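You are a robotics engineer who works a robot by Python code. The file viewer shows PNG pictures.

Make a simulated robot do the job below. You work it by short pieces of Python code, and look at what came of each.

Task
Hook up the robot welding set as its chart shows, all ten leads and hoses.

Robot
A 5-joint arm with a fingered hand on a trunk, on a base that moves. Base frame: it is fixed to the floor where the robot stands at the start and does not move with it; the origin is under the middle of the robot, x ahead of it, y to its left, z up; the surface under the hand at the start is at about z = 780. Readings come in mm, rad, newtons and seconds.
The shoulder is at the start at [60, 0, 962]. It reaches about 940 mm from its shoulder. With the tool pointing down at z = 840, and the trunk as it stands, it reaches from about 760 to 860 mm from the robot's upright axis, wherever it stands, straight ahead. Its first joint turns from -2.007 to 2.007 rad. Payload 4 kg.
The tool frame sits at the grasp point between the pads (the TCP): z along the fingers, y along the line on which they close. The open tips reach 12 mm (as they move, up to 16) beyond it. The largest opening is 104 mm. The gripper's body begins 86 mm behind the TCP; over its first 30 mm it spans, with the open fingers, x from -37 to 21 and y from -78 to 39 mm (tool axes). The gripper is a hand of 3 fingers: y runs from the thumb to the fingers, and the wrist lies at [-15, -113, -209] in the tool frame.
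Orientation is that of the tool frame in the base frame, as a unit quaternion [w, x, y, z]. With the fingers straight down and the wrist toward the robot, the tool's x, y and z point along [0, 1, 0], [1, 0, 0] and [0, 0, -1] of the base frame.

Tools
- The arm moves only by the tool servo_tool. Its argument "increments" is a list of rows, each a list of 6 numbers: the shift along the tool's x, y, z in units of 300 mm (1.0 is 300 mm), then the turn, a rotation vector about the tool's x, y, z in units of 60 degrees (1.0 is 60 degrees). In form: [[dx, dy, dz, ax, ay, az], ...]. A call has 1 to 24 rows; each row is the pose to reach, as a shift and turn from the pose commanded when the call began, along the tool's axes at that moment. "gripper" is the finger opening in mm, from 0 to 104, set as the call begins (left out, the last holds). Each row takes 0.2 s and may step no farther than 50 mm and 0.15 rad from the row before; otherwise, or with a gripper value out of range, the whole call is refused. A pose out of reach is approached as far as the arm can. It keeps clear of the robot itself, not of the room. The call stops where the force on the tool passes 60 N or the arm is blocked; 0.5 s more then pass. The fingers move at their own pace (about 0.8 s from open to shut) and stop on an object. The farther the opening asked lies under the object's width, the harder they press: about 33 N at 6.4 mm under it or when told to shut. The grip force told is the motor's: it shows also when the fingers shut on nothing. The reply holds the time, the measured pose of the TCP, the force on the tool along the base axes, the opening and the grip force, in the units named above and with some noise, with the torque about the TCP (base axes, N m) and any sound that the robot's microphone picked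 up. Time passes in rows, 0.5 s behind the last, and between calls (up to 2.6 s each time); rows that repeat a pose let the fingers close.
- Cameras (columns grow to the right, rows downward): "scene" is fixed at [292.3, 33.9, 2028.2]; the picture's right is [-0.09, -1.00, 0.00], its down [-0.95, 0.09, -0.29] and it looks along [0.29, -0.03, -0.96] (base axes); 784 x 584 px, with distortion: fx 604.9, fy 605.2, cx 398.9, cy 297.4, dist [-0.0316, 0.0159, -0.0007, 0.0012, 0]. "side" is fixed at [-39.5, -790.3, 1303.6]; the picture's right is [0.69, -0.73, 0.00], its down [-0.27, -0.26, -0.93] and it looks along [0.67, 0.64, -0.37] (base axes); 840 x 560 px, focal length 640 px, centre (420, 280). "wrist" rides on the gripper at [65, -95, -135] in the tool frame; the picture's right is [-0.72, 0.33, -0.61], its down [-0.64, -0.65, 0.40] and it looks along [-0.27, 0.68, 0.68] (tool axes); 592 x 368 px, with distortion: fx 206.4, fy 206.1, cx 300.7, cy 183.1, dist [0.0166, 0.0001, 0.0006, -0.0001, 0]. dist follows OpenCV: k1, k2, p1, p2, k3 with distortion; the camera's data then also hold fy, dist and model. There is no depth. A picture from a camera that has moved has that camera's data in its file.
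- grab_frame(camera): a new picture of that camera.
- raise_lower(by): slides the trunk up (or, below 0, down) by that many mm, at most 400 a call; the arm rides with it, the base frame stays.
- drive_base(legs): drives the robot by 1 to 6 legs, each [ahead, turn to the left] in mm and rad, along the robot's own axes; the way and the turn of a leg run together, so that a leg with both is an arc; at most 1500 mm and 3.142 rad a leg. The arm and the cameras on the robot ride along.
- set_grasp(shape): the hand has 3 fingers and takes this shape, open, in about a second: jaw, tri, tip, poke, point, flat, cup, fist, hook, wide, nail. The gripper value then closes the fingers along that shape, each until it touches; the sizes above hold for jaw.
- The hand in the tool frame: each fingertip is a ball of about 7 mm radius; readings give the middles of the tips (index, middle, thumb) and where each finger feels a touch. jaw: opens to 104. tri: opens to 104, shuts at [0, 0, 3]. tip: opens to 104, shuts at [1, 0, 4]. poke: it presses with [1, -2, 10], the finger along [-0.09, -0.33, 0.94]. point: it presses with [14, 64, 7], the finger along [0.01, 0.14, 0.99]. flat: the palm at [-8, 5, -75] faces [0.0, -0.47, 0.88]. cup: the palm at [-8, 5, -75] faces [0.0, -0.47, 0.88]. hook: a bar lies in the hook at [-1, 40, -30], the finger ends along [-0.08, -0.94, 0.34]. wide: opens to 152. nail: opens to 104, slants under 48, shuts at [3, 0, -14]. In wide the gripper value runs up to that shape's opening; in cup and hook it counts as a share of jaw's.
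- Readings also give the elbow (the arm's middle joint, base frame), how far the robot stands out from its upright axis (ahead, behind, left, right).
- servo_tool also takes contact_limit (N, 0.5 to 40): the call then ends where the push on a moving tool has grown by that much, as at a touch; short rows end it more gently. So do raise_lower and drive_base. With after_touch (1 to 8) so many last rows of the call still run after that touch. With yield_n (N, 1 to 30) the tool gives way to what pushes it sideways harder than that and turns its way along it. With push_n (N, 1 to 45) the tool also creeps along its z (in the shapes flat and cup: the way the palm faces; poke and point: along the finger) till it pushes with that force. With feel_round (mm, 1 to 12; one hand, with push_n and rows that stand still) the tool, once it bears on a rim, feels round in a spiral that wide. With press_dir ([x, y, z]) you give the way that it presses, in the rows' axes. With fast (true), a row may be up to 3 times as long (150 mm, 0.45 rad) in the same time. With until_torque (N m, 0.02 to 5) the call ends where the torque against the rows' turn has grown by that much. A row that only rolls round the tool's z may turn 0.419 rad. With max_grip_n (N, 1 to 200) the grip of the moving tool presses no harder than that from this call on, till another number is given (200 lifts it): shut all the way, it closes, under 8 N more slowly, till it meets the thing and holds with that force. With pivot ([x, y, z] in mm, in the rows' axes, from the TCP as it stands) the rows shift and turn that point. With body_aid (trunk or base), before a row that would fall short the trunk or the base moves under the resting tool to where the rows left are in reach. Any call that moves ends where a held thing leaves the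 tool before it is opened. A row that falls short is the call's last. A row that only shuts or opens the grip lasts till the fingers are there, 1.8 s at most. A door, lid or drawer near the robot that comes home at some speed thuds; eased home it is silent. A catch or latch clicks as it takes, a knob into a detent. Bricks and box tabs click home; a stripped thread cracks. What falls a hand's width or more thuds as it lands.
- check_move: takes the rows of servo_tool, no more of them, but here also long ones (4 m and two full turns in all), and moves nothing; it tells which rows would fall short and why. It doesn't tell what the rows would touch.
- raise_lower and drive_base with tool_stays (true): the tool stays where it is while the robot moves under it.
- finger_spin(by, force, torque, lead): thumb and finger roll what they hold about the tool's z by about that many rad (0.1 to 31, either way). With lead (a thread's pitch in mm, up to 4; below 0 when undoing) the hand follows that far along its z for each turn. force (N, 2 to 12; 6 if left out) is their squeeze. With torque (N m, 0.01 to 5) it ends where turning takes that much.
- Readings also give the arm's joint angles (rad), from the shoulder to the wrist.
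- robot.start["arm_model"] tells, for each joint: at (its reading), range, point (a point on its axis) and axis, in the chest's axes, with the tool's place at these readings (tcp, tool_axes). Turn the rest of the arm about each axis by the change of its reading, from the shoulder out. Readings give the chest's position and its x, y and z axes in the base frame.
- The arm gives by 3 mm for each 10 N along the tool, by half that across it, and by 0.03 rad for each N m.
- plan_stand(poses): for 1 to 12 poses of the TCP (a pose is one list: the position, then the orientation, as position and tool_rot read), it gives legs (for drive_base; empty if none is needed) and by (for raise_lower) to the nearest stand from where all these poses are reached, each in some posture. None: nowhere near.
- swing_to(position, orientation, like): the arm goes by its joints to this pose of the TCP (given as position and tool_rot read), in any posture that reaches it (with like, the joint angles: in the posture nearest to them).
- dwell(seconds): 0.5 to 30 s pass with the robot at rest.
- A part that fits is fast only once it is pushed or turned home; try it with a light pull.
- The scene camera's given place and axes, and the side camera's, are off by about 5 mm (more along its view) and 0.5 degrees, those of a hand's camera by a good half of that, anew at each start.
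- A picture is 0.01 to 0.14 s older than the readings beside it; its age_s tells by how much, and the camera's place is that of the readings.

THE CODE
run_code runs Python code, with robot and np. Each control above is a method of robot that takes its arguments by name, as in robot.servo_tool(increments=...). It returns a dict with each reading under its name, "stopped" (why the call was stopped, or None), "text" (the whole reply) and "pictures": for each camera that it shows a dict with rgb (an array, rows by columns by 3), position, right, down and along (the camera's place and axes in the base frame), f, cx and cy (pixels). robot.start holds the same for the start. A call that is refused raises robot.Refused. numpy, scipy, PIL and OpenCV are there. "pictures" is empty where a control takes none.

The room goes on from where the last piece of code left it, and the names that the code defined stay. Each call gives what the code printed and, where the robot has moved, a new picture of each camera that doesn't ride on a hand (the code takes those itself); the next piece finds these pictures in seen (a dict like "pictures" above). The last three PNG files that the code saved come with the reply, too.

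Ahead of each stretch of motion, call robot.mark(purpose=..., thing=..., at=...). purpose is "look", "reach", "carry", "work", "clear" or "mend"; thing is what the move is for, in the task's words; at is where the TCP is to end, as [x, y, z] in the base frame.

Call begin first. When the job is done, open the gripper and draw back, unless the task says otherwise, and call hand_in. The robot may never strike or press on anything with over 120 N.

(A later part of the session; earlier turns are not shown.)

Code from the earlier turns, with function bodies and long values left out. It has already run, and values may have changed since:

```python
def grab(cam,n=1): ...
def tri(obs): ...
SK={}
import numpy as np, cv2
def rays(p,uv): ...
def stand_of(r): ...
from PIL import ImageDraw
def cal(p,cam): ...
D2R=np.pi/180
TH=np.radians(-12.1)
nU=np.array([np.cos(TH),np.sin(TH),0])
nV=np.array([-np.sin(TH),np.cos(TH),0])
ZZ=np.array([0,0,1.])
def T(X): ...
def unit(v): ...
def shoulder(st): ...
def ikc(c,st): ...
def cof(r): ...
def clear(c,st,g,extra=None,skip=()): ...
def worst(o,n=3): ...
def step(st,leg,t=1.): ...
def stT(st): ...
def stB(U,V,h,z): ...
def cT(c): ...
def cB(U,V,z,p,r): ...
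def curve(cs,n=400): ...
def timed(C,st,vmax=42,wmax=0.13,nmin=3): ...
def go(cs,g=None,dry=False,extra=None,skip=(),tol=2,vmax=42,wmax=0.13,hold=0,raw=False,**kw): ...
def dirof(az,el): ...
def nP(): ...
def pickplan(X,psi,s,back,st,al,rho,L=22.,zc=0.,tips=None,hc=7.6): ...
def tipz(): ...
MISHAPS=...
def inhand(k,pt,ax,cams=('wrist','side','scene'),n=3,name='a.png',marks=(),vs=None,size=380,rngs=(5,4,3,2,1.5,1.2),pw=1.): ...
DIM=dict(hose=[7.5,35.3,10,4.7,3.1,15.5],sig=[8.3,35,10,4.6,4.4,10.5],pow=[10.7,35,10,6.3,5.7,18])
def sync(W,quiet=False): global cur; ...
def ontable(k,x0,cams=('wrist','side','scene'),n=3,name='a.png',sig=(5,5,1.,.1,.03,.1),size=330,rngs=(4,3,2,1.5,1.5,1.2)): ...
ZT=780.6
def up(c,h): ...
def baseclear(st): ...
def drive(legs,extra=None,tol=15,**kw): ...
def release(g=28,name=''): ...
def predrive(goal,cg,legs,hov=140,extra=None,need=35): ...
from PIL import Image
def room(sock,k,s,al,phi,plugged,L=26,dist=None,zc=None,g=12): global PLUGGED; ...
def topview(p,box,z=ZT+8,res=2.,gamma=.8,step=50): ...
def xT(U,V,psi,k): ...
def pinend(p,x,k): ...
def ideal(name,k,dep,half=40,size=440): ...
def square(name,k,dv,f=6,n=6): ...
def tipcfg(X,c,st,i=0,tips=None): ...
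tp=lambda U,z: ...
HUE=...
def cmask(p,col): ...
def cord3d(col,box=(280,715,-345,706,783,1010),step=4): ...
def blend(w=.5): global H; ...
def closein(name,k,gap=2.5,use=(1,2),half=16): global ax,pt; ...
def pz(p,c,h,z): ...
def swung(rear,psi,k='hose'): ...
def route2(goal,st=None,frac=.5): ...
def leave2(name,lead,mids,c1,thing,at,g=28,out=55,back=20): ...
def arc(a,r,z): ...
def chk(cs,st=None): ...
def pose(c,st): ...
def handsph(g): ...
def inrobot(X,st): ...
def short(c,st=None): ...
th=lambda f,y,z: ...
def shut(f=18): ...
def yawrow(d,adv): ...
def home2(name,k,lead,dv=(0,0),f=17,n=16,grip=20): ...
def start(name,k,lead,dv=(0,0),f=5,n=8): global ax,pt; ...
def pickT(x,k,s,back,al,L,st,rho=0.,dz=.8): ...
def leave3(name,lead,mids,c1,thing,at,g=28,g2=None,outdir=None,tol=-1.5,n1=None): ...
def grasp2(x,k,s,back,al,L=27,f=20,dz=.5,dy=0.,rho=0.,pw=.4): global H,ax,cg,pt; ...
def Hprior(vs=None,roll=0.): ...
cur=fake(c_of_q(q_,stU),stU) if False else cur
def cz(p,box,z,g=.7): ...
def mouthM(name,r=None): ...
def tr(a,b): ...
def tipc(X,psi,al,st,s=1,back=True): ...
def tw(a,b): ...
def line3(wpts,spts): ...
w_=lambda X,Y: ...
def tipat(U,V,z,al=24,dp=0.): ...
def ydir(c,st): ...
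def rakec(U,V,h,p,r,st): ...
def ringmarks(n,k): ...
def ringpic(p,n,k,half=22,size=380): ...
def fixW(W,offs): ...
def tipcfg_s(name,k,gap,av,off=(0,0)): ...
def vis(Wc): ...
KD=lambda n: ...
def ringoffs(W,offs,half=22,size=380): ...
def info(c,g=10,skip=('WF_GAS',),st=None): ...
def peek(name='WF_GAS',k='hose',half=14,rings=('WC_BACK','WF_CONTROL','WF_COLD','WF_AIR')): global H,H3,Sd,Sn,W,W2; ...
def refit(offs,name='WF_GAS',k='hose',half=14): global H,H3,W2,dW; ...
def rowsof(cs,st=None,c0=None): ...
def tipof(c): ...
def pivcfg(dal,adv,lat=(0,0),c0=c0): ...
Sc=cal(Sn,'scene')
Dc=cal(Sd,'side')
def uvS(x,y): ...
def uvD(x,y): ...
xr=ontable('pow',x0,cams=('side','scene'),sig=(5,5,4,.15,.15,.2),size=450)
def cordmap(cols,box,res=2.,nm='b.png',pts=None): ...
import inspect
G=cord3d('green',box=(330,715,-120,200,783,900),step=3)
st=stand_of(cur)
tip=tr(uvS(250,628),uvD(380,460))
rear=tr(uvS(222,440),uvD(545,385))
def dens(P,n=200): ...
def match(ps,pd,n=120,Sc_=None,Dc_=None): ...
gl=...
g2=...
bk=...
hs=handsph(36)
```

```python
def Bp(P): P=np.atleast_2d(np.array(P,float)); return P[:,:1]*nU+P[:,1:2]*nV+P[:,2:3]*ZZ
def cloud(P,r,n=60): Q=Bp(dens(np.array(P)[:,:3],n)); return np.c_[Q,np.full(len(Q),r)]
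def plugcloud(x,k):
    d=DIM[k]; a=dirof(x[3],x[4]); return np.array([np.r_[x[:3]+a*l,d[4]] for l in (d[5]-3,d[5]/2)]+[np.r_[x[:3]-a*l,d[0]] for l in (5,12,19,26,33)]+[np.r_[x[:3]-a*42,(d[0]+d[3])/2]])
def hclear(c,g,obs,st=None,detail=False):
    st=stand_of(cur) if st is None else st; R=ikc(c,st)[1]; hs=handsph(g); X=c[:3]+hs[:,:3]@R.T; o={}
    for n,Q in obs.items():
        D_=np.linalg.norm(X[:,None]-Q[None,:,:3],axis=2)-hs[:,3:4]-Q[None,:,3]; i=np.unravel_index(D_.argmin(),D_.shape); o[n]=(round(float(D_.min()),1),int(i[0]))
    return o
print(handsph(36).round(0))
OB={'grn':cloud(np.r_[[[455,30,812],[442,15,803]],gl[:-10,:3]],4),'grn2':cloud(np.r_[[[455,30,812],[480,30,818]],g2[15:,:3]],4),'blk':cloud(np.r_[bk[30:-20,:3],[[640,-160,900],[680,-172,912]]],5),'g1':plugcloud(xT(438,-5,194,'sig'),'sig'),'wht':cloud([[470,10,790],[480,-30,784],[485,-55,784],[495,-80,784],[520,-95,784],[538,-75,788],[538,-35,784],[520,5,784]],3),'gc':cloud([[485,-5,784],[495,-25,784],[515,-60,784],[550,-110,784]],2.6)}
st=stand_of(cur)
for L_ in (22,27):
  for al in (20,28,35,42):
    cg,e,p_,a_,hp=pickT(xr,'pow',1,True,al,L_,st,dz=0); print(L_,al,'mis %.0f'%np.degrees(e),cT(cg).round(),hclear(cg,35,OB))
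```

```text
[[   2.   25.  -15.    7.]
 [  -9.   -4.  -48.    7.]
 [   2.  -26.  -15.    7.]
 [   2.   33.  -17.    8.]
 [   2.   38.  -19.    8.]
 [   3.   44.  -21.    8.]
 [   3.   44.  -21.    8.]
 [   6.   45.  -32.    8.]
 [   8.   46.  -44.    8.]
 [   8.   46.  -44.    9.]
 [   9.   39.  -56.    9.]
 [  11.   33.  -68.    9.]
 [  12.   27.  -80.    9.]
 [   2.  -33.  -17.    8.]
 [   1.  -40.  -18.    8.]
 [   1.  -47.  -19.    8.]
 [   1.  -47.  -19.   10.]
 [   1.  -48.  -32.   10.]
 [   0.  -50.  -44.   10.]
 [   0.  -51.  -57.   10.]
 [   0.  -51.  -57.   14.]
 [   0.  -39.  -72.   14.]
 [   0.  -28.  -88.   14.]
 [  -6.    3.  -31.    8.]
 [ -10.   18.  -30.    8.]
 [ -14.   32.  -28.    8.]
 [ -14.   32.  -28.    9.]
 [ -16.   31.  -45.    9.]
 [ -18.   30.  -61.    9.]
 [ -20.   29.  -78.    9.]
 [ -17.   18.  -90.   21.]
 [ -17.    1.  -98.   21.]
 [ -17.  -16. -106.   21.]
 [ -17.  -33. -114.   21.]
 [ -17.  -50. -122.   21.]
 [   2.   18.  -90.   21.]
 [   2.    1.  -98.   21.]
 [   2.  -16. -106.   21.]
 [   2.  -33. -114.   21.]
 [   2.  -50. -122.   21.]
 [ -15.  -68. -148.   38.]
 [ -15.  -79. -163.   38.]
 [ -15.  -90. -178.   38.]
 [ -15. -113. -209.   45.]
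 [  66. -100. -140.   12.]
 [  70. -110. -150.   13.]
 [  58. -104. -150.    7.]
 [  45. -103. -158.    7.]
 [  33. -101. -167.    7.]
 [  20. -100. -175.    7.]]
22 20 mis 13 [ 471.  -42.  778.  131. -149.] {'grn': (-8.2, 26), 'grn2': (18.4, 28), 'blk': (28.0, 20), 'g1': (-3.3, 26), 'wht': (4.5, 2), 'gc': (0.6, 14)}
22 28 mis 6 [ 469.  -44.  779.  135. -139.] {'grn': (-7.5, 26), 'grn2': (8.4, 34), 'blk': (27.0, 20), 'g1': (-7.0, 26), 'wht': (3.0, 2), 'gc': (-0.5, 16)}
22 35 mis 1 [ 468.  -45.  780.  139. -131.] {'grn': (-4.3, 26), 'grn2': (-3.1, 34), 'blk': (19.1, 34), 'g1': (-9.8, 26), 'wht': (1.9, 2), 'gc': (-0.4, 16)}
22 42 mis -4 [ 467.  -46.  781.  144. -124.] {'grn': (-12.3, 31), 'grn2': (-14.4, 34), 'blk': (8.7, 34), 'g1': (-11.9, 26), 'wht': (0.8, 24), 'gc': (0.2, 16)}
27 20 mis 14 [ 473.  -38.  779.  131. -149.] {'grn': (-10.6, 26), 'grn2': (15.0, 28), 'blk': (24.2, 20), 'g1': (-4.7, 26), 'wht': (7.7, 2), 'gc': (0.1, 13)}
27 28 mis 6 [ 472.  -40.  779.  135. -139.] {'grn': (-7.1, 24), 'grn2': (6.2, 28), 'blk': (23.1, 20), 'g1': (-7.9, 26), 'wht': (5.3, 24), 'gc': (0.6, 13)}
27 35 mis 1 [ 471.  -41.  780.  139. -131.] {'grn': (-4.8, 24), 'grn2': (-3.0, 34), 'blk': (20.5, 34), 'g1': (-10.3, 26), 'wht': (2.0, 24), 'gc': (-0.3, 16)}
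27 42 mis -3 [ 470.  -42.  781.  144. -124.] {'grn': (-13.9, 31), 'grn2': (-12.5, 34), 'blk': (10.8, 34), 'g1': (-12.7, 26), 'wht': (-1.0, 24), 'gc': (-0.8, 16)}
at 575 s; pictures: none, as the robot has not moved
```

```python
for s in (1,-1):
  for al in (0,8,16,25):
    for phi,dist in ((13,660),(13,700),(0,660),(-15,660),(25,680)):
        try: print(s,room('WF_POWER','pow',s,al,phi,[],L=27,dist=dist,zc=1058))
        except AssertionError as e: print(s,al,phi,'no')
print(T(shoulder(stand_of(cur))),T(SK['WF_POWER']))
print(MISHAPS)
```

```text
1 ('phi 13 al 0 reach 556 marg 0.96', [('chart', -5.4), ('WF', 6.3), ('WF_GAS', 47.8)], [('chart', -5.4)])
1 ('phi 13 al 0 reach 595 marg 0.94', [('chart', -5.4), ('WF', 6.3), ('WF_GAS', 47.8)], [('chart', -5.4)])
1 ('phi 0 al 0 reach 561 marg 0.98', [('chart', -5.4), ('WF', 6.3), ('WF_GAS', 47.8)], [('chart', -5.4)])
1 ('phi -15 al 0 reach 570 marg 1.00', [('chart', -5.4), ('WF', 6.3), ('WF_GAS', 47.8)], [('chart', -5.4)])
1 ('phi 25 al 0 reach 573 marg 0.99', [('chart', -5.4), ('WF', 6.3), ('WF_GAS', 47.8)], [('chart', -5.4)])
1 ('phi 13 al 8 reach 529 marg 0.90', [('chart', 14.9), ('WF', 16.5), ('WF_GAS', 47.0)], [('chart', 14.9)])
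1 ('phi 13 al 8 reach 568 marg 1.01', [('chart', 14.9), ('WF', 16.5), ('WF_GAS', 47.0)], [('chart', 14.9)])
1 ('phi 0 al 8 reach 534 marg 0.91', [('chart', 14.9), ('WF', 16.5), ('WF_GAS', 47.8)], [('chart', 14.9)])
1 ('phi -15 al 8 reach 542 marg 0.93', [('chart', 14.9), ('WF', 16.5), ('WF_GAS', 48.7)], [('chart', 14.9)])
1 ('phi 25 al 8 reach 544 marg 0.91', [('chart', 14.9), ('WF', 16.5), ('WF_GAS', 46.2)], [('chart', 14.9)])
1 ('phi 13 al 16 reach 502 marg 0.81', [('WF', 19.1), ('chart', 34.1), ('WF_GAS', 45.8)], [('WF', 19.1)])
1 ('phi 13 al 16 reach 541 marg 0.95', [('WF', 19.1), ('chart', 34.1), ('WF_GAS', 45.8)], [('WF', 19.1)])
1 ('phi 0 al 16 reach 507 marg 0.84', [('WF', 19.1), ('chart', 34.2), ('WF_GAS', 47.4)], [('WF', 19.1)])
1 ('phi -15 al 16 reach 513 marg 0.86', [('WF', 19.1), ('chart', 34.2), ('WF_GAS', 49.3)], [('WF', 19.1)])
1 ('phi 25 al 16 reach 516 marg 0.81', [('WF', 19.1), ('chart', 33.9), ('WF_GAS', 44.2)], [('WF', 19.1)])
1 ('phi 13 al 25 reach 473 marg 0.70', [('WF', 19.6), ('WF_GAS', 42.5), ('chart', 55.5)], [('WF', 19.6)])
1 ('phi 13 al 25 reach 513 marg 0.86', [('WF', 19.6), ('WF_GAS', 42.5), ('chart', 55.5)], [('WF', 19.6)])
1 ('phi 0 al 25 reach 478 marg 0.72', [('WF', 19.6), ('WF_GAS', 44.8), ('chart', 55.8)], [('WF', 19.6)])
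1 ('phi -15 al 25 reach 483 marg 0.74', [('WF', 19.6), ('WF_GAS', 47.8), ('chart', 55.8)], [('WF', 19.5)])
1 ('phi 25 al 25 reach 486 marg 0.68', [('WF', 19.6), ('WF_GAS', 40.3), ('chart', 54.7)], [('WF', 19.6)])
-1 ('phi 13 al 0 reach 604 marg 0.88', [('WF', -15.1), ('chart', 11.2), ('WF_HOT', 47.8)], [('WF', -15.1)])
-1 ('phi 13 al 0 reach 643 marg 0.49', [('WF', -15.1), ('chart', 11.2), ('WF_HOT', 47.8)], [('WF', -15.1)])
-1 ('phi 0 al 0 reach 597 marg 0.94', [('WF', -15.1), ('chart', 11.2), ('WF_HOT', 47.8)], [('WF', -15.1)])
-1 ('phi -15 al 0 reach 590 marg 0.95', [('WF', -15.1), ('chart', 11.2), ('WF_HOT', 47.8)], [('WF', -15.1)])
-1 ('phi 25 al 0 reach 629 marg 0.63', [('WF', -15.1), ('chart', 11.2), ('WF_HOT', 47.8)], [('WF', -15.1)])
-1 ('phi 13 al 8 reach 576 marg 1.02', [('WF', -4.4), ('chart', 26.6), ('WF_HOT', 48.6)], [('WF', -4.4)])
-1 ('phi 13 al 8 reach 616 marg 0.76', [('WF', -4.4), ('chart', 26.6), ('WF_HOT', 48.6)], [('WF', -4.4)])
-1 ('phi 0 al 8 reach 570 marg 1.00', [('WF', -4.4), ('chart', 26.7), ('WF_HOT', 47.8)], [('WF', -4.4)])
-1 ('phi -15 al 8 reach 563 marg 0.98', [('WF', -4.4), ('chart', 26.9), ('WF_HOT', 46.9)], [('WF', -4.4)])
-1 ('phi 25 al 8 reach 600 marg 0.92', [('WF', -4.4), ('chart', 26.5), ('WF_HOT', 49.4)], [('WF', -4.4)])
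-1 ('phi 13 al 16 reach 549 marg 0.95', [('WF', 4.3), ('chart', 39.5), ('WF_HOT', 49.0)], [('WF', 4.3)])
-1 ('phi 13 al 16 reach 588 marg 1.04', [('WF', 4.3), ('chart', 39.5), ('WF_HOT', 49.0)], [('WF', 4.3)])
-1 ('phi 0 al 16 reach 543 marg 0.93', [('WF', 4.3), ('chart', 39.7), ('WF_HOT', 47.5)], [('WF', 4.3)])
-1 ('phi -15 al 16 reach 535 marg 0.92', [('WF', 4.3), ('chart', 40.0), ('WF_HOT', 45.7)], [('WF', 4.3)])
-1 ('phi 25 al 16 reach 571 marg 1.01', [('WF', 4.3), ('chart', 39.4), ('WF_HOT', 50.7)], [('WF', 4.3)])
-1 ('phi 13 al 25 reach 518 marg 0.88', [('WF', 7.1), ('WF_HOT', 49.1), ('chart', 53.4)], [('WF', 7.1)])
-1 ('phi 13 al 25 reach 557 marg 0.98', [('WF', 7.1), ('WF_HOT', 49.1), ('chart', 53.4)], [('WF', 7.1)])
-1 ('phi 0 al 25 reach 513 marg 0.86', [('WF', 7.1), ('WF_HOT', 46.6), ('chart', 54.4)], [('WF', 7.1)])
-1 ('phi -15 al 25 reach 503 marg 0.82', [('WF', 7.1), ('WF_HOT', 44.0), ('chart', 55.0)], [('WF', 7.1)])
-1 ('phi 25 al 25 reach 537 marg 0.93', [('WF', 7.1), ('WF_HOT', 51.9), ('chart', 52.4)], [('WF', 7.1)])
[  -3.5   -44.18 1056.3 ] [722.32 169.61 915.97]
['teal plug slid out at first lift (stayed on table)', 'teal plug slipped from the pinch at RB AIR, fell 5 cm on the table', 'fingertip pinch slid off the black plug pin while drawing it along the table (nothing fell)']
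at 575 s; pictures: none, as the robot has not moved
```

```python
def hsT(c,g,idx,st=None):
    st=stand_of(cur) if st is None else st; R=ikc(c,st)[1]; hs=handsph(g); X=c[:3]+hs[:,:3]@R.T
    return {i:tuple((T(X[i])-[0,0,ZT]).round(0).tolist()) for i in idx}
for al,rho in ((24,0),(24,6),(24,-6)):
    cg,e,p_,a_,hp=pickT(xr,'pow',1,True,al,25,st,rho=rho,dz=0); print(al,rho,'mis %.0f'%np.degrees(e),cT(cg).round(),hclear(cg,35,OB),worst(clear(cg,st,35)[0],2)); print(hsT(cg,35,[0,2,5,16,23,24,26,27]))
def drawhand(im,box,res,c,g,st=None,zmax=60):
    U0,U1,V0,V1=box; d=ImageDraw.Draw(im); st=stand_of(cur) if st is None else st; R=ikc(c,st)[1]; hs=handsph(g); X=c[:3]+hs[:,:3]@R.T
    for x,r in zip(X,hs[:,3]):
        u,v,z=T(x)
        if z-r-ZT<zmax:
            t=np.clip((z-r-ZT)/zmax,0,1); X_,Y_=(V1-v)*res,(U1-u)*res; d.ellipse([X_-r*res,Y_-r*res,X_+r*res,Y_+r*res],outline=(255,int(255*t),int(255*(1-t))))
    return im
cg=pickT(xr,'pow',1,True,24,25,st,dz=0)[0]
box=(380,580,-130,70); drawhand(topview(Sc,box,res=4.5),box,4.5,cg,35).save('b.png')
```

```text
24 0 mis 10 [ 472.  -41.  779.  133. -144.] {'grn': (-9.0, 26), 'grn2': (11.8, 28), 'blk': (25.2, 20), 'g1': (-6.0, 26), 'wht': (5.7, 2), 'gc': (0.6, 14)} [('tips', 5.3), ('table', 5.8)]
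{0: (451.0, -27.0, 12.0), 2: (496.0, -47.0, 12.0), 5: (434.0, -18.0, 19.0), 16: (517.0, -53.0, 16.0), 23: (476.0, -23.0, 24.0), 24: (464.0, -14.0, 21.0), 26: (452.0, -6.0, 18.0), 27: (457.0, 2.0, 32.0)}
24 6 mis 6 [ 473.  -41.  780.  128. -139.] {'grn': (-6.8, 24), 'grn2': (8.9, 28), 'blk': (29.4, 20), 'g1': (-7.6, 26), 'wht': (7.3, 24), 'gc': (5.8, 13)} [('tips', 4.2), ('table', 5.1)]
{0: (452.0, -26.0, 11.0), 2: (496.0, -48.0, 16.0), 5: (435.0, -15.0, 16.0), 16: (515.0, -56.0, 22.0), 23: (476.0, -23.0, 25.0), 24: (465.0, -13.0, 21.0), 26: (454.0, -4.0, 16.0), 27: (457.0, 4.0, 31.0)}
24 -6 mis 12 [ 471.  -40.  780.  138. -147.] {'grn': (-11.9, 26), 'grn2': (7.3, 34), 'blk': (21.9, 20), 'g1': (-1.3, 26), 'wht': (5.4, 2), 'gc': (-1.8, 14)} [('table', 2.5), ('tips', 4.1)]
{0: (451.0, -28.0, 16.0), 2: (497.0, -46.0, 11.0), 5: (434.0, -20.0, 25.0), 16: (518.0, -51.0, 13.0), 23: (477.0, -23.0, 26.0), 24: (464.0, -15.0, 24.0), 26: (452.0, -7.0, 23.0), 27: (457.0, 0.0, 37.0)}
at 575 s; pictures: b.png
```

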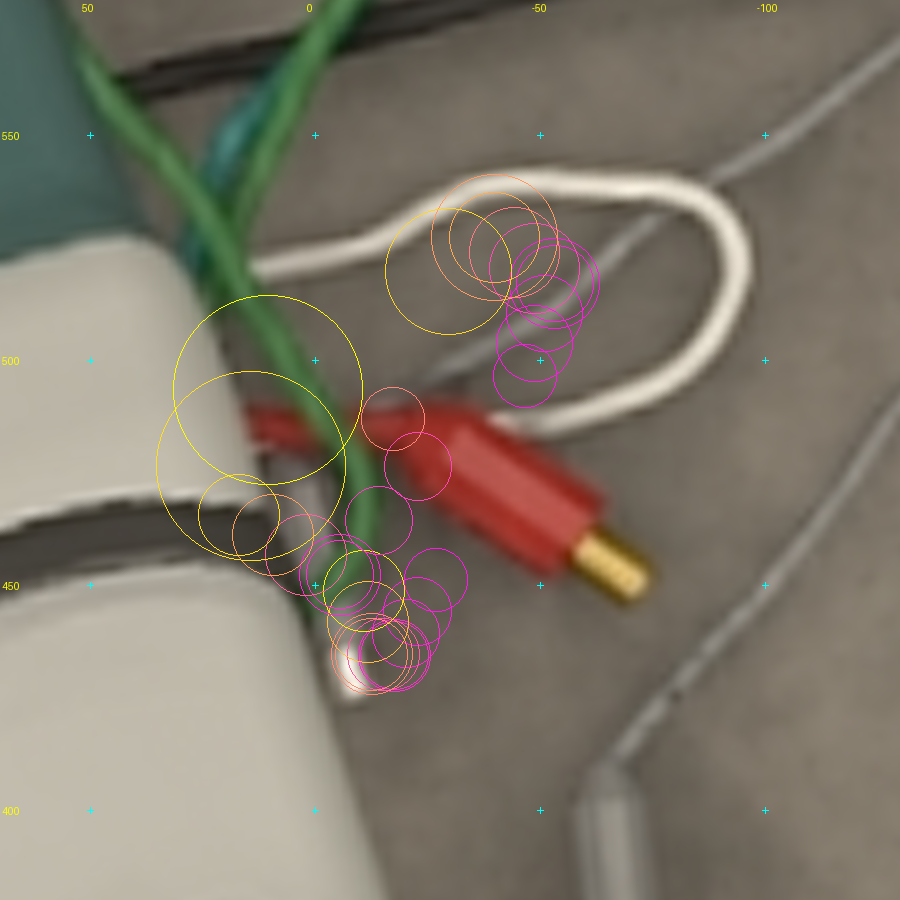

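```python
st=stand_of(cur); goal=stB(45,400,-78,1058)
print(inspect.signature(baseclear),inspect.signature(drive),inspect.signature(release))
legs=route2(goal); print(np.round(legs,3)); 
s_=st
for l_ in legs:
    for t in (.5,1): print(stT(step(s_,[l_[0]*t,l_[1]*t])).round(1),baseclear(step(s_,[l_[0]*t,l_[1]*t])))
    s_=step(s_,l_)
c0=cof(cur)
for g in (20,23,26): print(g,info(c0,g))
# the plug as it will lie after the thumb has swung it
def swungx(x,psi,piv=44):
    o=x.copy(); Pv=x[:3]-dirof(x[3],x[4])*piv; o[3]=psi*D2R+TH; o[:3]=Pv+dirof(o[3],o[4])*piv; return o
for psi in (-124,-110,-100,-92):
    x=swungx(xr,psi); cg,e,p_,a_,hp=pickT(x,'pow',-1,False,36,27,goal,dz=0); print(psi,'mis %.0f'%np.degrees(e),info(cg,36,(),goal),hclear(cg,36,OB,goal))
x=swungx(xr,-97); cg=pickT(x,'pow',-1,False,36,27,goal,dz=0)[0]
drawhand(topview(Sc,box,res=4.5),box,4.5,cg,36,goal).save('b.png')
cp=predrive(goal,cg,legs); print(info(cp,28,()))
```

```text
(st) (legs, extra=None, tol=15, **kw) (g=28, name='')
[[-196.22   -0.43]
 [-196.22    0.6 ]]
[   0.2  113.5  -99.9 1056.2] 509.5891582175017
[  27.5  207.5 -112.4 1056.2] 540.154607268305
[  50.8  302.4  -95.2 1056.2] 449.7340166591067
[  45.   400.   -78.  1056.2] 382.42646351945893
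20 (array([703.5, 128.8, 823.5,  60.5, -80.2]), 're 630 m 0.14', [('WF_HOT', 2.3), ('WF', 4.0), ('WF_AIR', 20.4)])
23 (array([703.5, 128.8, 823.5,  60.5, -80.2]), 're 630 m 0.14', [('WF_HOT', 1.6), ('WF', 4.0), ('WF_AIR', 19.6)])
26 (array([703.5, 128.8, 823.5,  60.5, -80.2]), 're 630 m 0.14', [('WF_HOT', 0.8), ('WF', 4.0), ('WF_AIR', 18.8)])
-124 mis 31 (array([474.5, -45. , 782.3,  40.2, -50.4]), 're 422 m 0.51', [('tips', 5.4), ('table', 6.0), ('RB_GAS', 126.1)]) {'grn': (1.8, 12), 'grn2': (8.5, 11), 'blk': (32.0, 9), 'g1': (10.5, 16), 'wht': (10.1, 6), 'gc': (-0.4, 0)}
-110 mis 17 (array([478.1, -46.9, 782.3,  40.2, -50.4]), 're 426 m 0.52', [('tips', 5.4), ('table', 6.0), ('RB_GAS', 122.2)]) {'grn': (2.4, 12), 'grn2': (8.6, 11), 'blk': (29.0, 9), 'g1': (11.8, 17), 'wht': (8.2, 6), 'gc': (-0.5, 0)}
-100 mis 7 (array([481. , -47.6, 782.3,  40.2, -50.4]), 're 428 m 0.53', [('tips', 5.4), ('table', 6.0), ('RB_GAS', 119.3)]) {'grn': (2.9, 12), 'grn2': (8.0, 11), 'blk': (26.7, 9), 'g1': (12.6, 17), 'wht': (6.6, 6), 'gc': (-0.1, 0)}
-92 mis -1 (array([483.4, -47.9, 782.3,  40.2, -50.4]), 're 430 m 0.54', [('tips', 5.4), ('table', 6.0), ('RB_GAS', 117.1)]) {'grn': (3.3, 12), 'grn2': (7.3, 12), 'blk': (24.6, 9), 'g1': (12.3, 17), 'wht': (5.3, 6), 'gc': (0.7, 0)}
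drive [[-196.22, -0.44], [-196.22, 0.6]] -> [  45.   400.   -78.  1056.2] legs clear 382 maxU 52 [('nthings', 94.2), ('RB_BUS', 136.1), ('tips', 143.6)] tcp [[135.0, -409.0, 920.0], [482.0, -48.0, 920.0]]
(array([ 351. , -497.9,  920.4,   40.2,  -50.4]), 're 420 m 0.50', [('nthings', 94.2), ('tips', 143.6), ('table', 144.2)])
at 575 s; pictures: b.png
```

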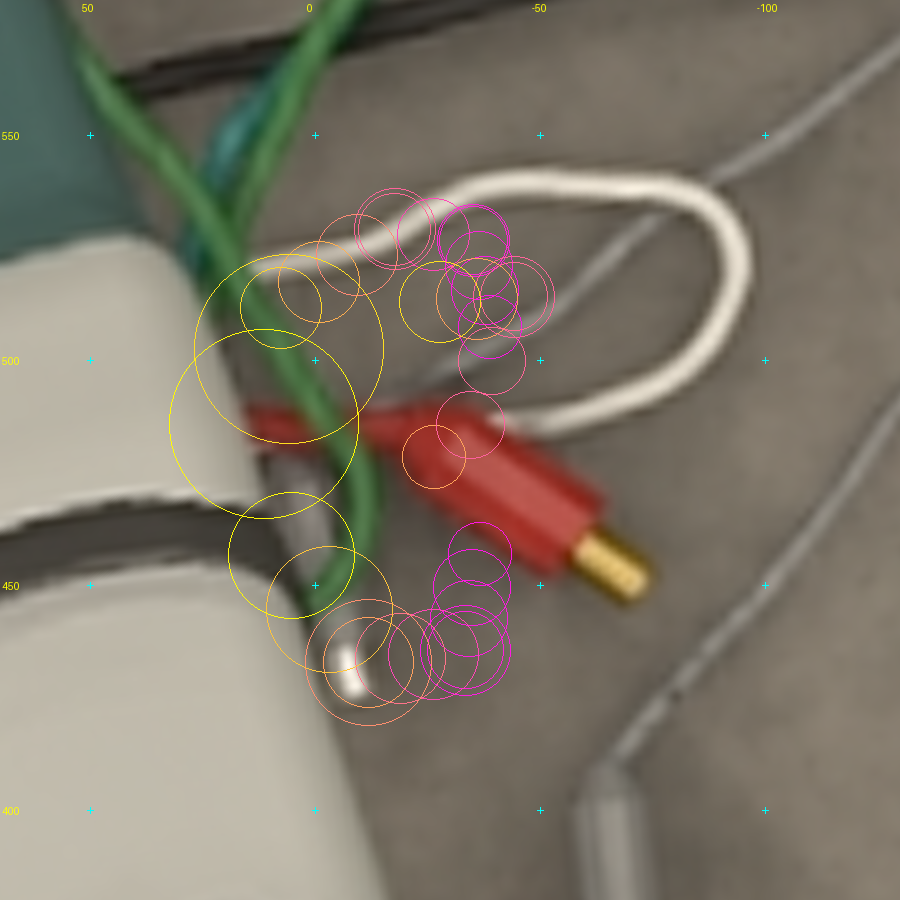

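```python
mids=[cB(645,105,915,56,-72),cB(530,-50,940,47,-59),cB(430,-290,935,42,-52)]
leave3('WF_GAS','green',mids,cp,'red lead, second plug',cg,g=24,g2=44,outdir=ZZ*.87-nP()*.42+nV*.15)
print(cur['text'][:0])
```

```text
t 575.5 stop None c [703.87 129.62 823.1   60.01 -79.93] st [  -5.59   15.57  -87.48 1056.2 ] F [-0.59 -3.91 -0.6 ] g 25.1 0.1 
    touch : [[3.5, 52.8, -48.3], None, None]
    joints allow a turn about the tool's z of : [0.0, 0.0]
rows 8 clear [('WF_HOT', 1.6), ('WF', 11.0), ('WF_AIR', 30.4), ('table', 46.1)] margin 0.13
t 577.6 stop None c [540.26 -44.64 937.1   48.12 -60.06] st [  -3.18   15.78  -87.37 1055.4 ] F [ 0.57 -0.29 -0.1 ] g 24.5 0.1 
    joints allow a turn about the tool's z of : [0.0, 0.0]
   err [0.72 2.19 1.64 0.12 0.42]
rows 13 clear [('nthings', 94.2), ('RB_BUS', 114.2), ('RB_JIG', 138.1), ('RB_GAS', 139.9)] margin 0.26
t 580.8 stop None c [ 352.68 -501.11  921.8    40.27  -50.67] st [  -3.33   15.55  -87.37 1055.4 ] F [-0.01  0.51  0.6 ] g 43.4 0.1 
    joints allow a turn about the tool's z of : [0.0, 0.0]
   err [ 1.67 -3.25  1.36  0.03 -0.31]
at 581 s; pictures: scene, side
```

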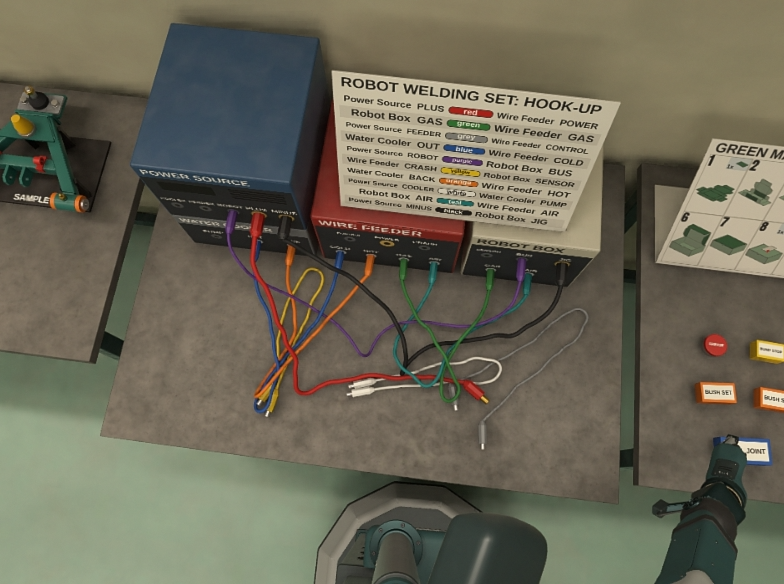

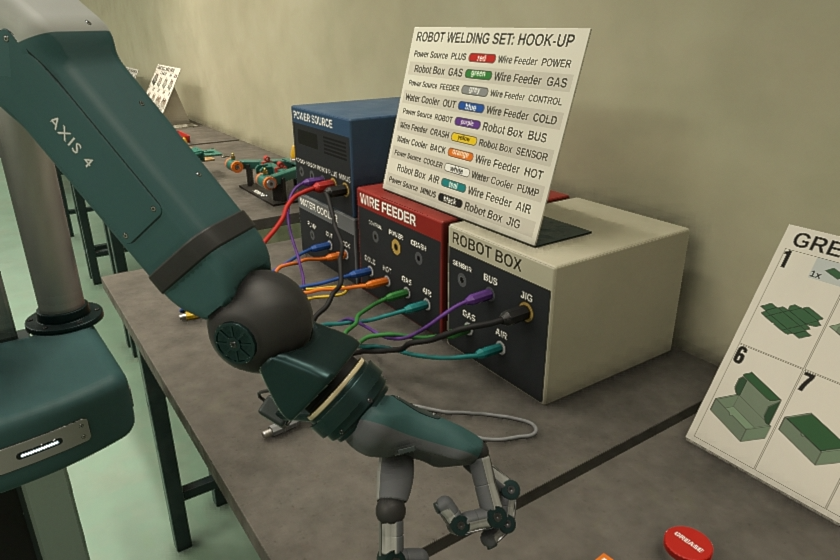

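```python
MISHAPS.append('knuckle touched seated HOT plug ~4 N on release of green; green pin skated on the WF panel')
Sfree=grab('scene',8); Sc=cal(Sfree,'scene')
topview(Sc,(300,720,-300,520),res=1.6).save('a.png')
legs=route2(goal); print(legs)
robot.mark(purpose='reach',thing='red lead, second plug',at=cg[:3].tolist())
drive(legs)
```

```text
[[-196.0337344560016, -0.4235338741609928], [-196.0337344560016, 0.5869922181141018]]
drive [[-196.03, -0.42], [-196.03, 0.59]] -> [  45.   400.   -78.  1055.4] legs clear 382 maxU 52 [('nthings', 95.4), ('RB_BUS', 128.7), ('tips', 144.8)] tcp [[141.0, -410.0, 922.0], [480.0, -52.0, 922.0]]
t 584.4 stop None c [480.58 -56.31 922.5   40.08 -50.45] st [  48.41  399.12  -78.48 1057.1 ] F [-0.22 -1.38  0.9 ] g 43.4 0.0
at 584 s; pictures: scene, side, a.png
```

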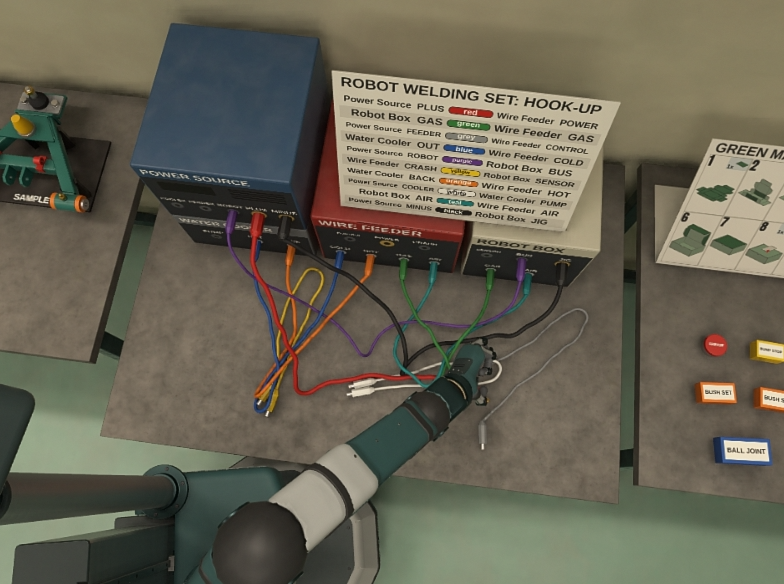

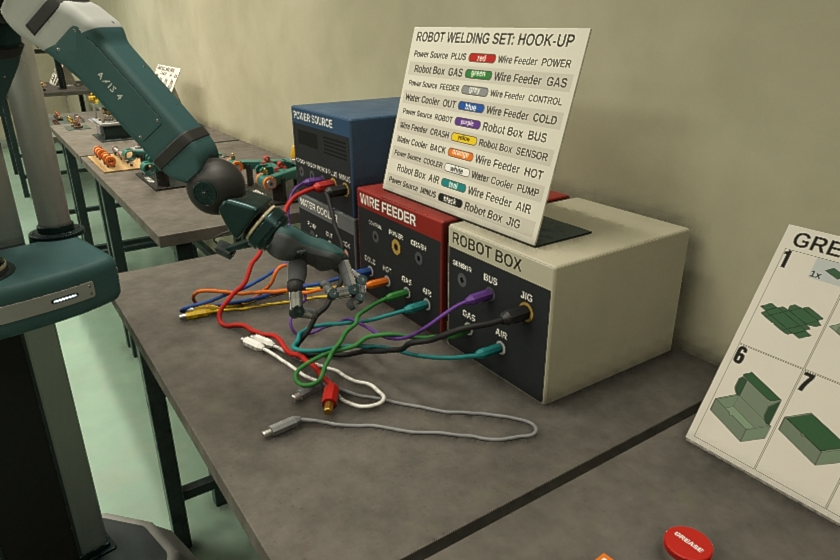

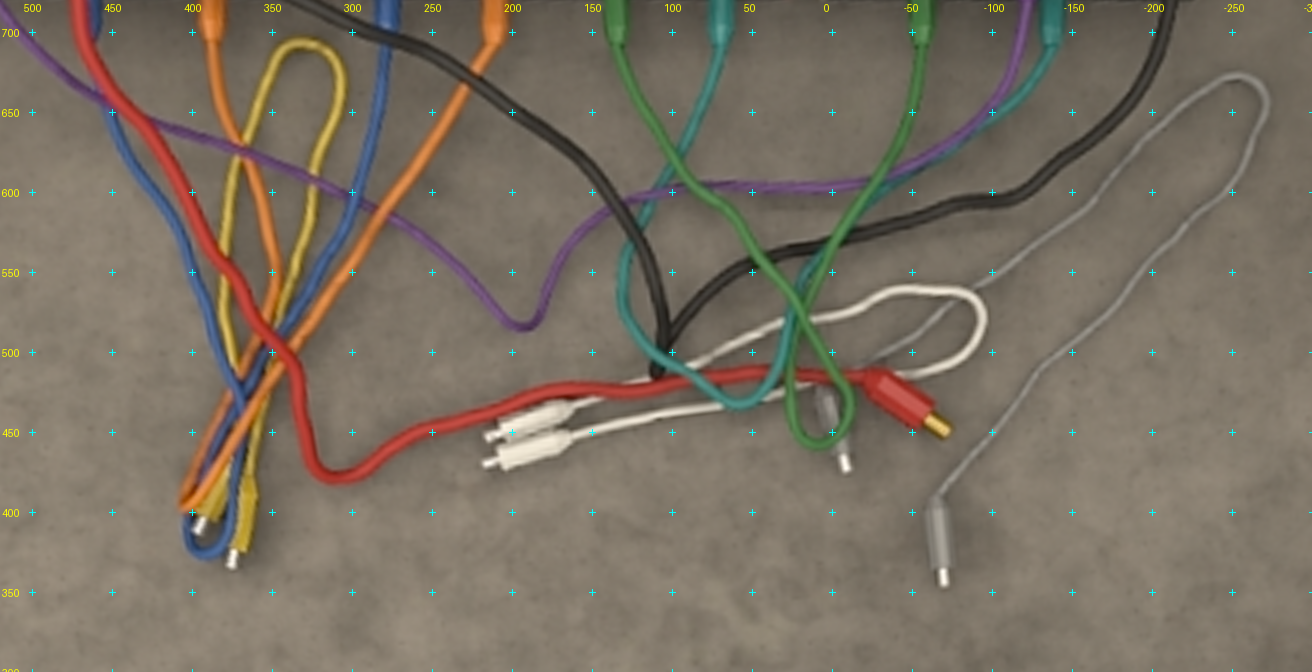

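```python
st=stand_of(cur); W=grab('wrist',4)
xr=ontable('pow',xr,cams=('wrist','side'),sig=(3,3,2,.1,.1,.2),size=450); print(T(xr[:3]),np.degrees(xr[3]-TH))
xs=swungx(xr,-95); cg=pickT(xs,'pow',-1,False,36,27,st,dz=0)[0]
def beside(x,L,lat,h):
    a=dirof(x[3],0); n_=np.cross(ZZ,a); X=x[:3]-a*L-n_*lat; X[2]=ZT+h; return X
XA=beside(xr,3,22,12); XB=beside(xs,6,17.5,12); print(T(XA),T(XB),cur['fingertips'])
cA=tipcfg(XA,cg,st,2); cB_=tipcfg(XB,cg,st,2)
for c in (cA,cB_,cg): print(info(c,44,()),hclear(c,44,dict(OB,red=plugcloud(xr,'pow'),g2c=cloud([[410,-67,784],[450,-100,784],[490,-132,784]],2.6))),hsT(c,44,[0,2]))
drawhand(topview(Sc,box,res=4.5),box,4.5,cA,44,st).save('b.png')
```

```text
fit face [460.05 -56.77 791.38] az -123.5 el -5.2 roll 0 n [130, 74] med 0.45 sd [0.07 0.09 0.11] [0.19 0.29] 
  sync [-0.15  1.27 -1.02]
[460.05 -56.77 791.38] -123.50623449322715
[443.36 -42.12 792.6 ] [463.51 -56.38 792.6 ] [[0.8, 29.8, -14.2], [-9.3, -4.4, -48.8], [0.6, -30.5, -15.0]]
(array([473.2, -53.5, 780.8,  40.2, -50.4]), 're 424 m 0.52', [('tips', 4.0), ('table', 4.6), ('RB_GAS', 122.4)]) {'grn': (5.1, 12), 'grn2': (14.3, 12), 'blk': (33.1, 9), 'g1': (15.8, 17), 'wht': (8.5, 6), 'gc': (-1.3, 0), 'red': (-1.8, 23), 'g2c': (21.2, 16)} {0: (503.0, -45.0, 11.0), 2: (444.0, -42.0, 11.0)}
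(array([493.4, -67.6, 780.8,  40.2, -50.4]), 're 448 m 0.60', [('tips', 4.0), ('table', 4.6), ('RB_GAS', 100.9)]) {'grn': (15.5, 36), 'grn2': (16.9, 35), 'blk': (19.7, 10), 'g1': (24.9, 20), 'wht': (-1.9, 4), 'gc': (0.6, 0), 'red': (-14.4, 2), 'g2c': (21.8, 16)} {0: (523.0, -59.0, 11.0), 2: (465.0, -56.0, 11.0)}
(array([482.5, -47. , 781.8,  40.2, -50.4]), 're 426 m 0.52', [('tips', 4.9), ('table', 5.6), ('RB_GAS', 115.4)]) {'grn': (2.3, 12), 'grn2': (6.5, 11), 'blk': (22.7, 9), 'g1': (11.6, 17), 'wht': (3.4, 6), 'gc': (2.2, 0), 'red': (-0.8, 2), 'g2c': (30.3, 16)} {0: (512.0, -38.0, 12.0), 2: (454.0, -36.0, 12.0)}
at 584 s; pictures: a.png, b.png
```

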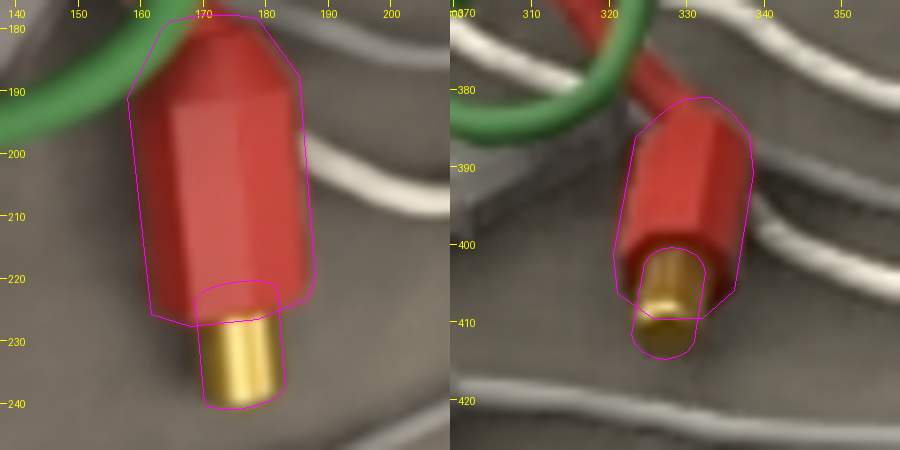

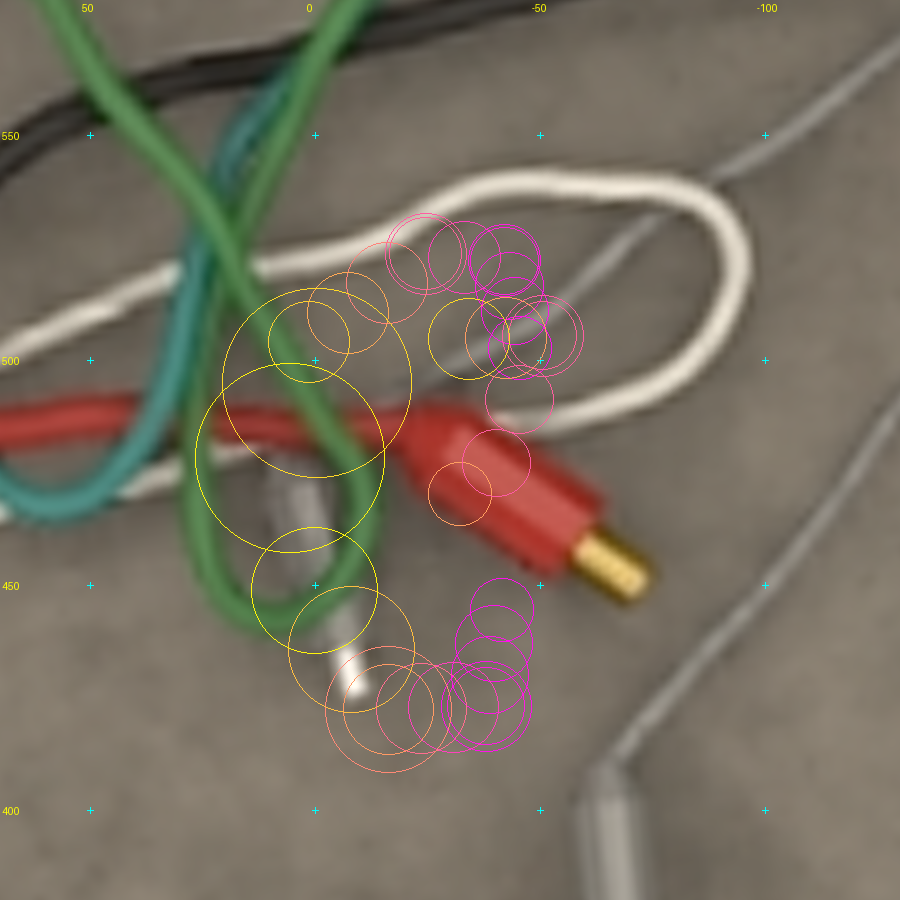

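```python
cA=up(cA,2); cB_=up(cB_,2); c0=cof(cur)
robot.mark(purpose='reach',thing='red lead, second plug',at=cg[:3].tolist())
C=list(timed(curve([c0,up(cA,60),up(cA,18)]),st,34,.12))
mid=lambda t:cA+(cB_-cA)*t
go(C+[up(cA,6),cA,mid(.25),mid(.55),mid(.85),mid(1.0),up(mid(.92),.5)],raw=True,tol=-1)
xr2=ontable('pow',xs,cams=('wrist','side'),sig=(8,8,2,.25,.1,.3),size=450,rngs=(8,6,4,3,2,1.5,1.2)); print(T(xr2[:3]),np.degrees(xr2[3]-TH))
Image.fromarray(np.asarray(grab('wrist',3)['rgb'])).resize((1184,736),Image.BICUBIC).save('b.png')
```

```text
rows 13 clear [('tips', 6.0), ('table', 6.6), ('RB_GAS', 100.8), ('RB_BUS', 126.8)] margin 0.48
t 587.2 stop None c [491.48 -65.64 783.6   40.27 -50.12] st [  48.41  399.12  -78.48 1057.1 ] F [0.39 0.08 0.  ] g 43.4 0.0 
    joints allow a turn about the tool's z of : [0.0, 0.0]
   err [-0.26  0.85  0.28  0.02  0.24]
  fit face [481.52 -63.31 791.41] az -89.7 el -4.9 roll 17 n [96, 67] med 0.70 sd [0.09 0.16 0.1 ] [0.28 0.16] 
  sync [-0.5  -0.25 -0.48]
[481.52 -63.31 791.41] -89.67141543885953
at 587 s; pictures: scene, side, a.png, b.png
```

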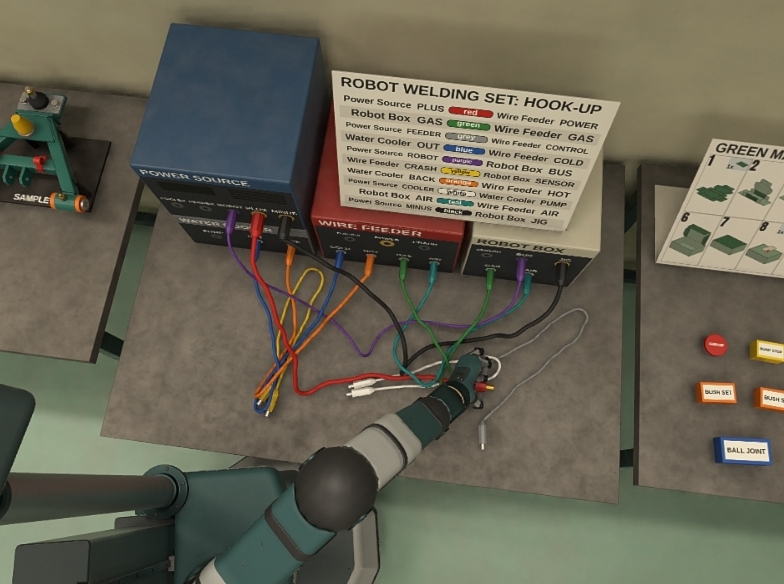

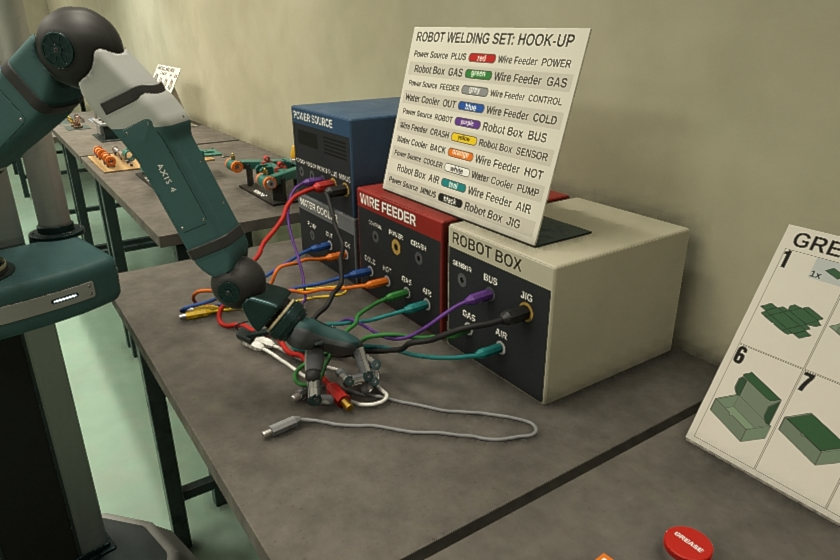

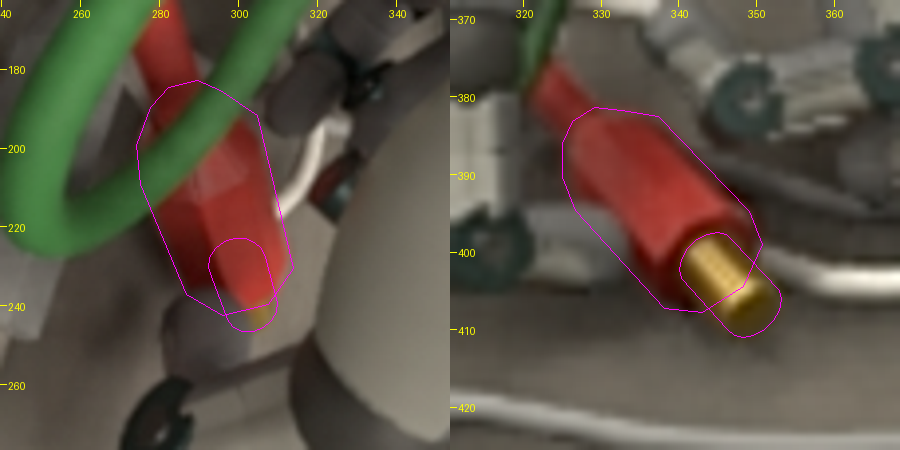

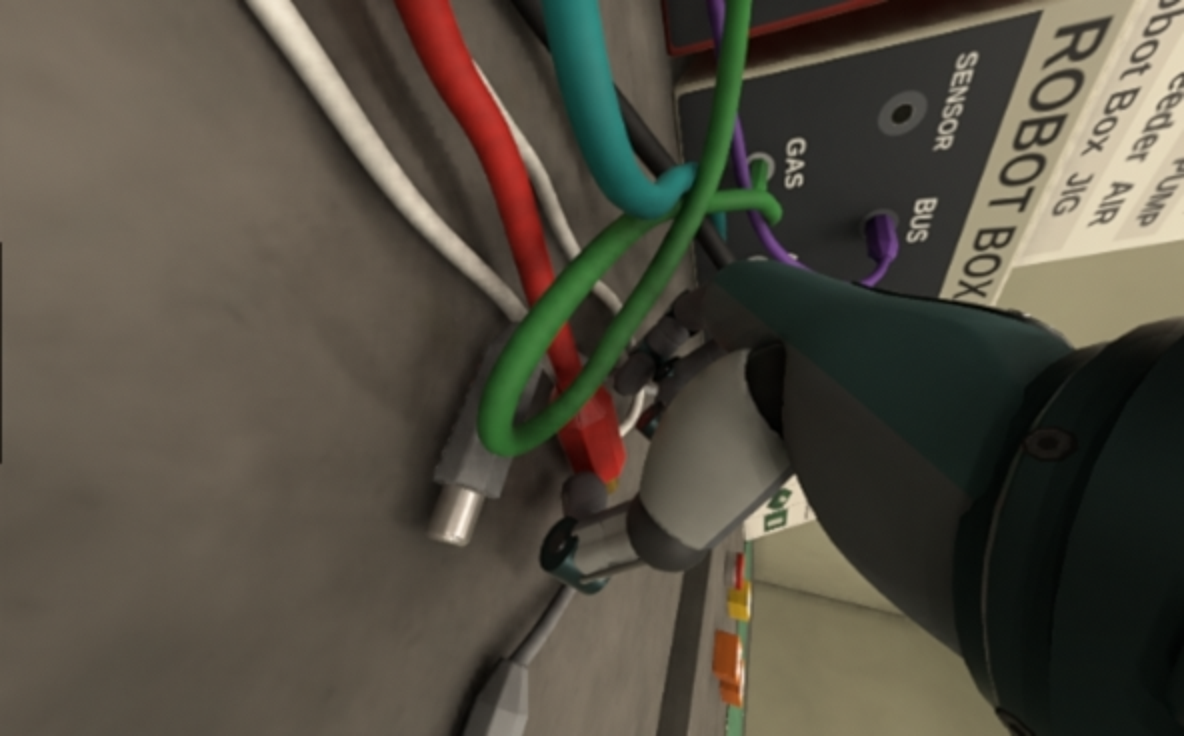

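```python
st=stand_of(cur); x=xr2
cg,e,pt,ax,hp=pickT(x,'pow',-1,False,38,27,st,0,-.3); print('mis %.1f axis height %.1f'%(np.degrees(e),hp),info(cg,36,()),hclear(cg,36,OB))
R=ikc(cg,st)[1]; ax=R.T@dirof(x[3],x[4]); pt=R.T@(x[:3]-cg[:3]); print(ax,pt)
c0=cof(cur)
go([c0+(cg-c0)*t+np.r_[-nU*u,0,0] for t,u in((.25,2.5),(.6,2),(.9,.5),(1,0))],raw=True,g=37,tol=-2); print('tips at',tipz())
if np.linalg.norm(cur['ft_force'])<4:
    ok=shut(20); H=inhand('pow',pt,ax,pw=.4); pt,ax=H[0],H[1]; sync(H[3][0][0],True); print(ok)
```

```text
mis -1.8 axis height 13.1 (array([481.4, -46.7, 781.7,  39. , -52.4]), 're 422 m 0.51', [('tips', 4.5), ('table', 5.1), ('RB_GAS', 120.8)]) {'grn': (-1.5, 12), 'grn2': (4.5, 12), 'blk': (26.7, 9), 'g1': (11.4, 17), 'wht': (5.1, 6), 'gc': (-0.5, 0)}
[-0.73  0.03  0.68] [-19.05   0.6    2.57]
rows 4 clear [('tips', 4.5), ('table', 5.1), ('RB_GAS', 111.1), ('RB_AIR', 139.5)] margin 0.51
t 589.0 stop None c [481.69 -47.18 782.4   39.08 -52.59] st [  48.41  399.12  -78.48 1057.1 ] F [-1.1  -0.13  0.4 ] g 37.5 0.0 
    joints allow a turn about the tool's z of : [0.0, 0.0]
   err [ 0.34 -0.48  0.7   0.08 -0.2 ]
tips at [11.67 12.73]
t 591.1 stop None c [481.13 -46.48 783.6   38.93 -52.54] st [  47.96  399.32  -78.6  1057.2 ] F [-0.98  0.3   6.2 ] g 9.9 20.0 
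    mean force : [0.07, -0.21, 2.06]
    touch : [[0.6, 7.4, -6.6], None, [-0.5, -14.1, -9.2]]
    joints allow a turn about the tool's z of : [0.0, 0.0]
[[4.4, 10.4, -11.3], [-9.3, -2.9, -52.3], [3.3, -19.2, -14.2]] [ 9.13 12.15]
  fit face [475.81 -61.12 792.32] az -94.2 el -1.4 roll -0 n [35, 52, 45] med 0.46 sd [0.12 0.15 0.17] [0.29 0.35] 
  in hand [-17.42  -6.07   2.1 ] [-0.77, -0.048, 0.636] offset y,out [-0.63 -2.03] L 25.9
True
at 592 s; pictures: scene, side, a.png
```

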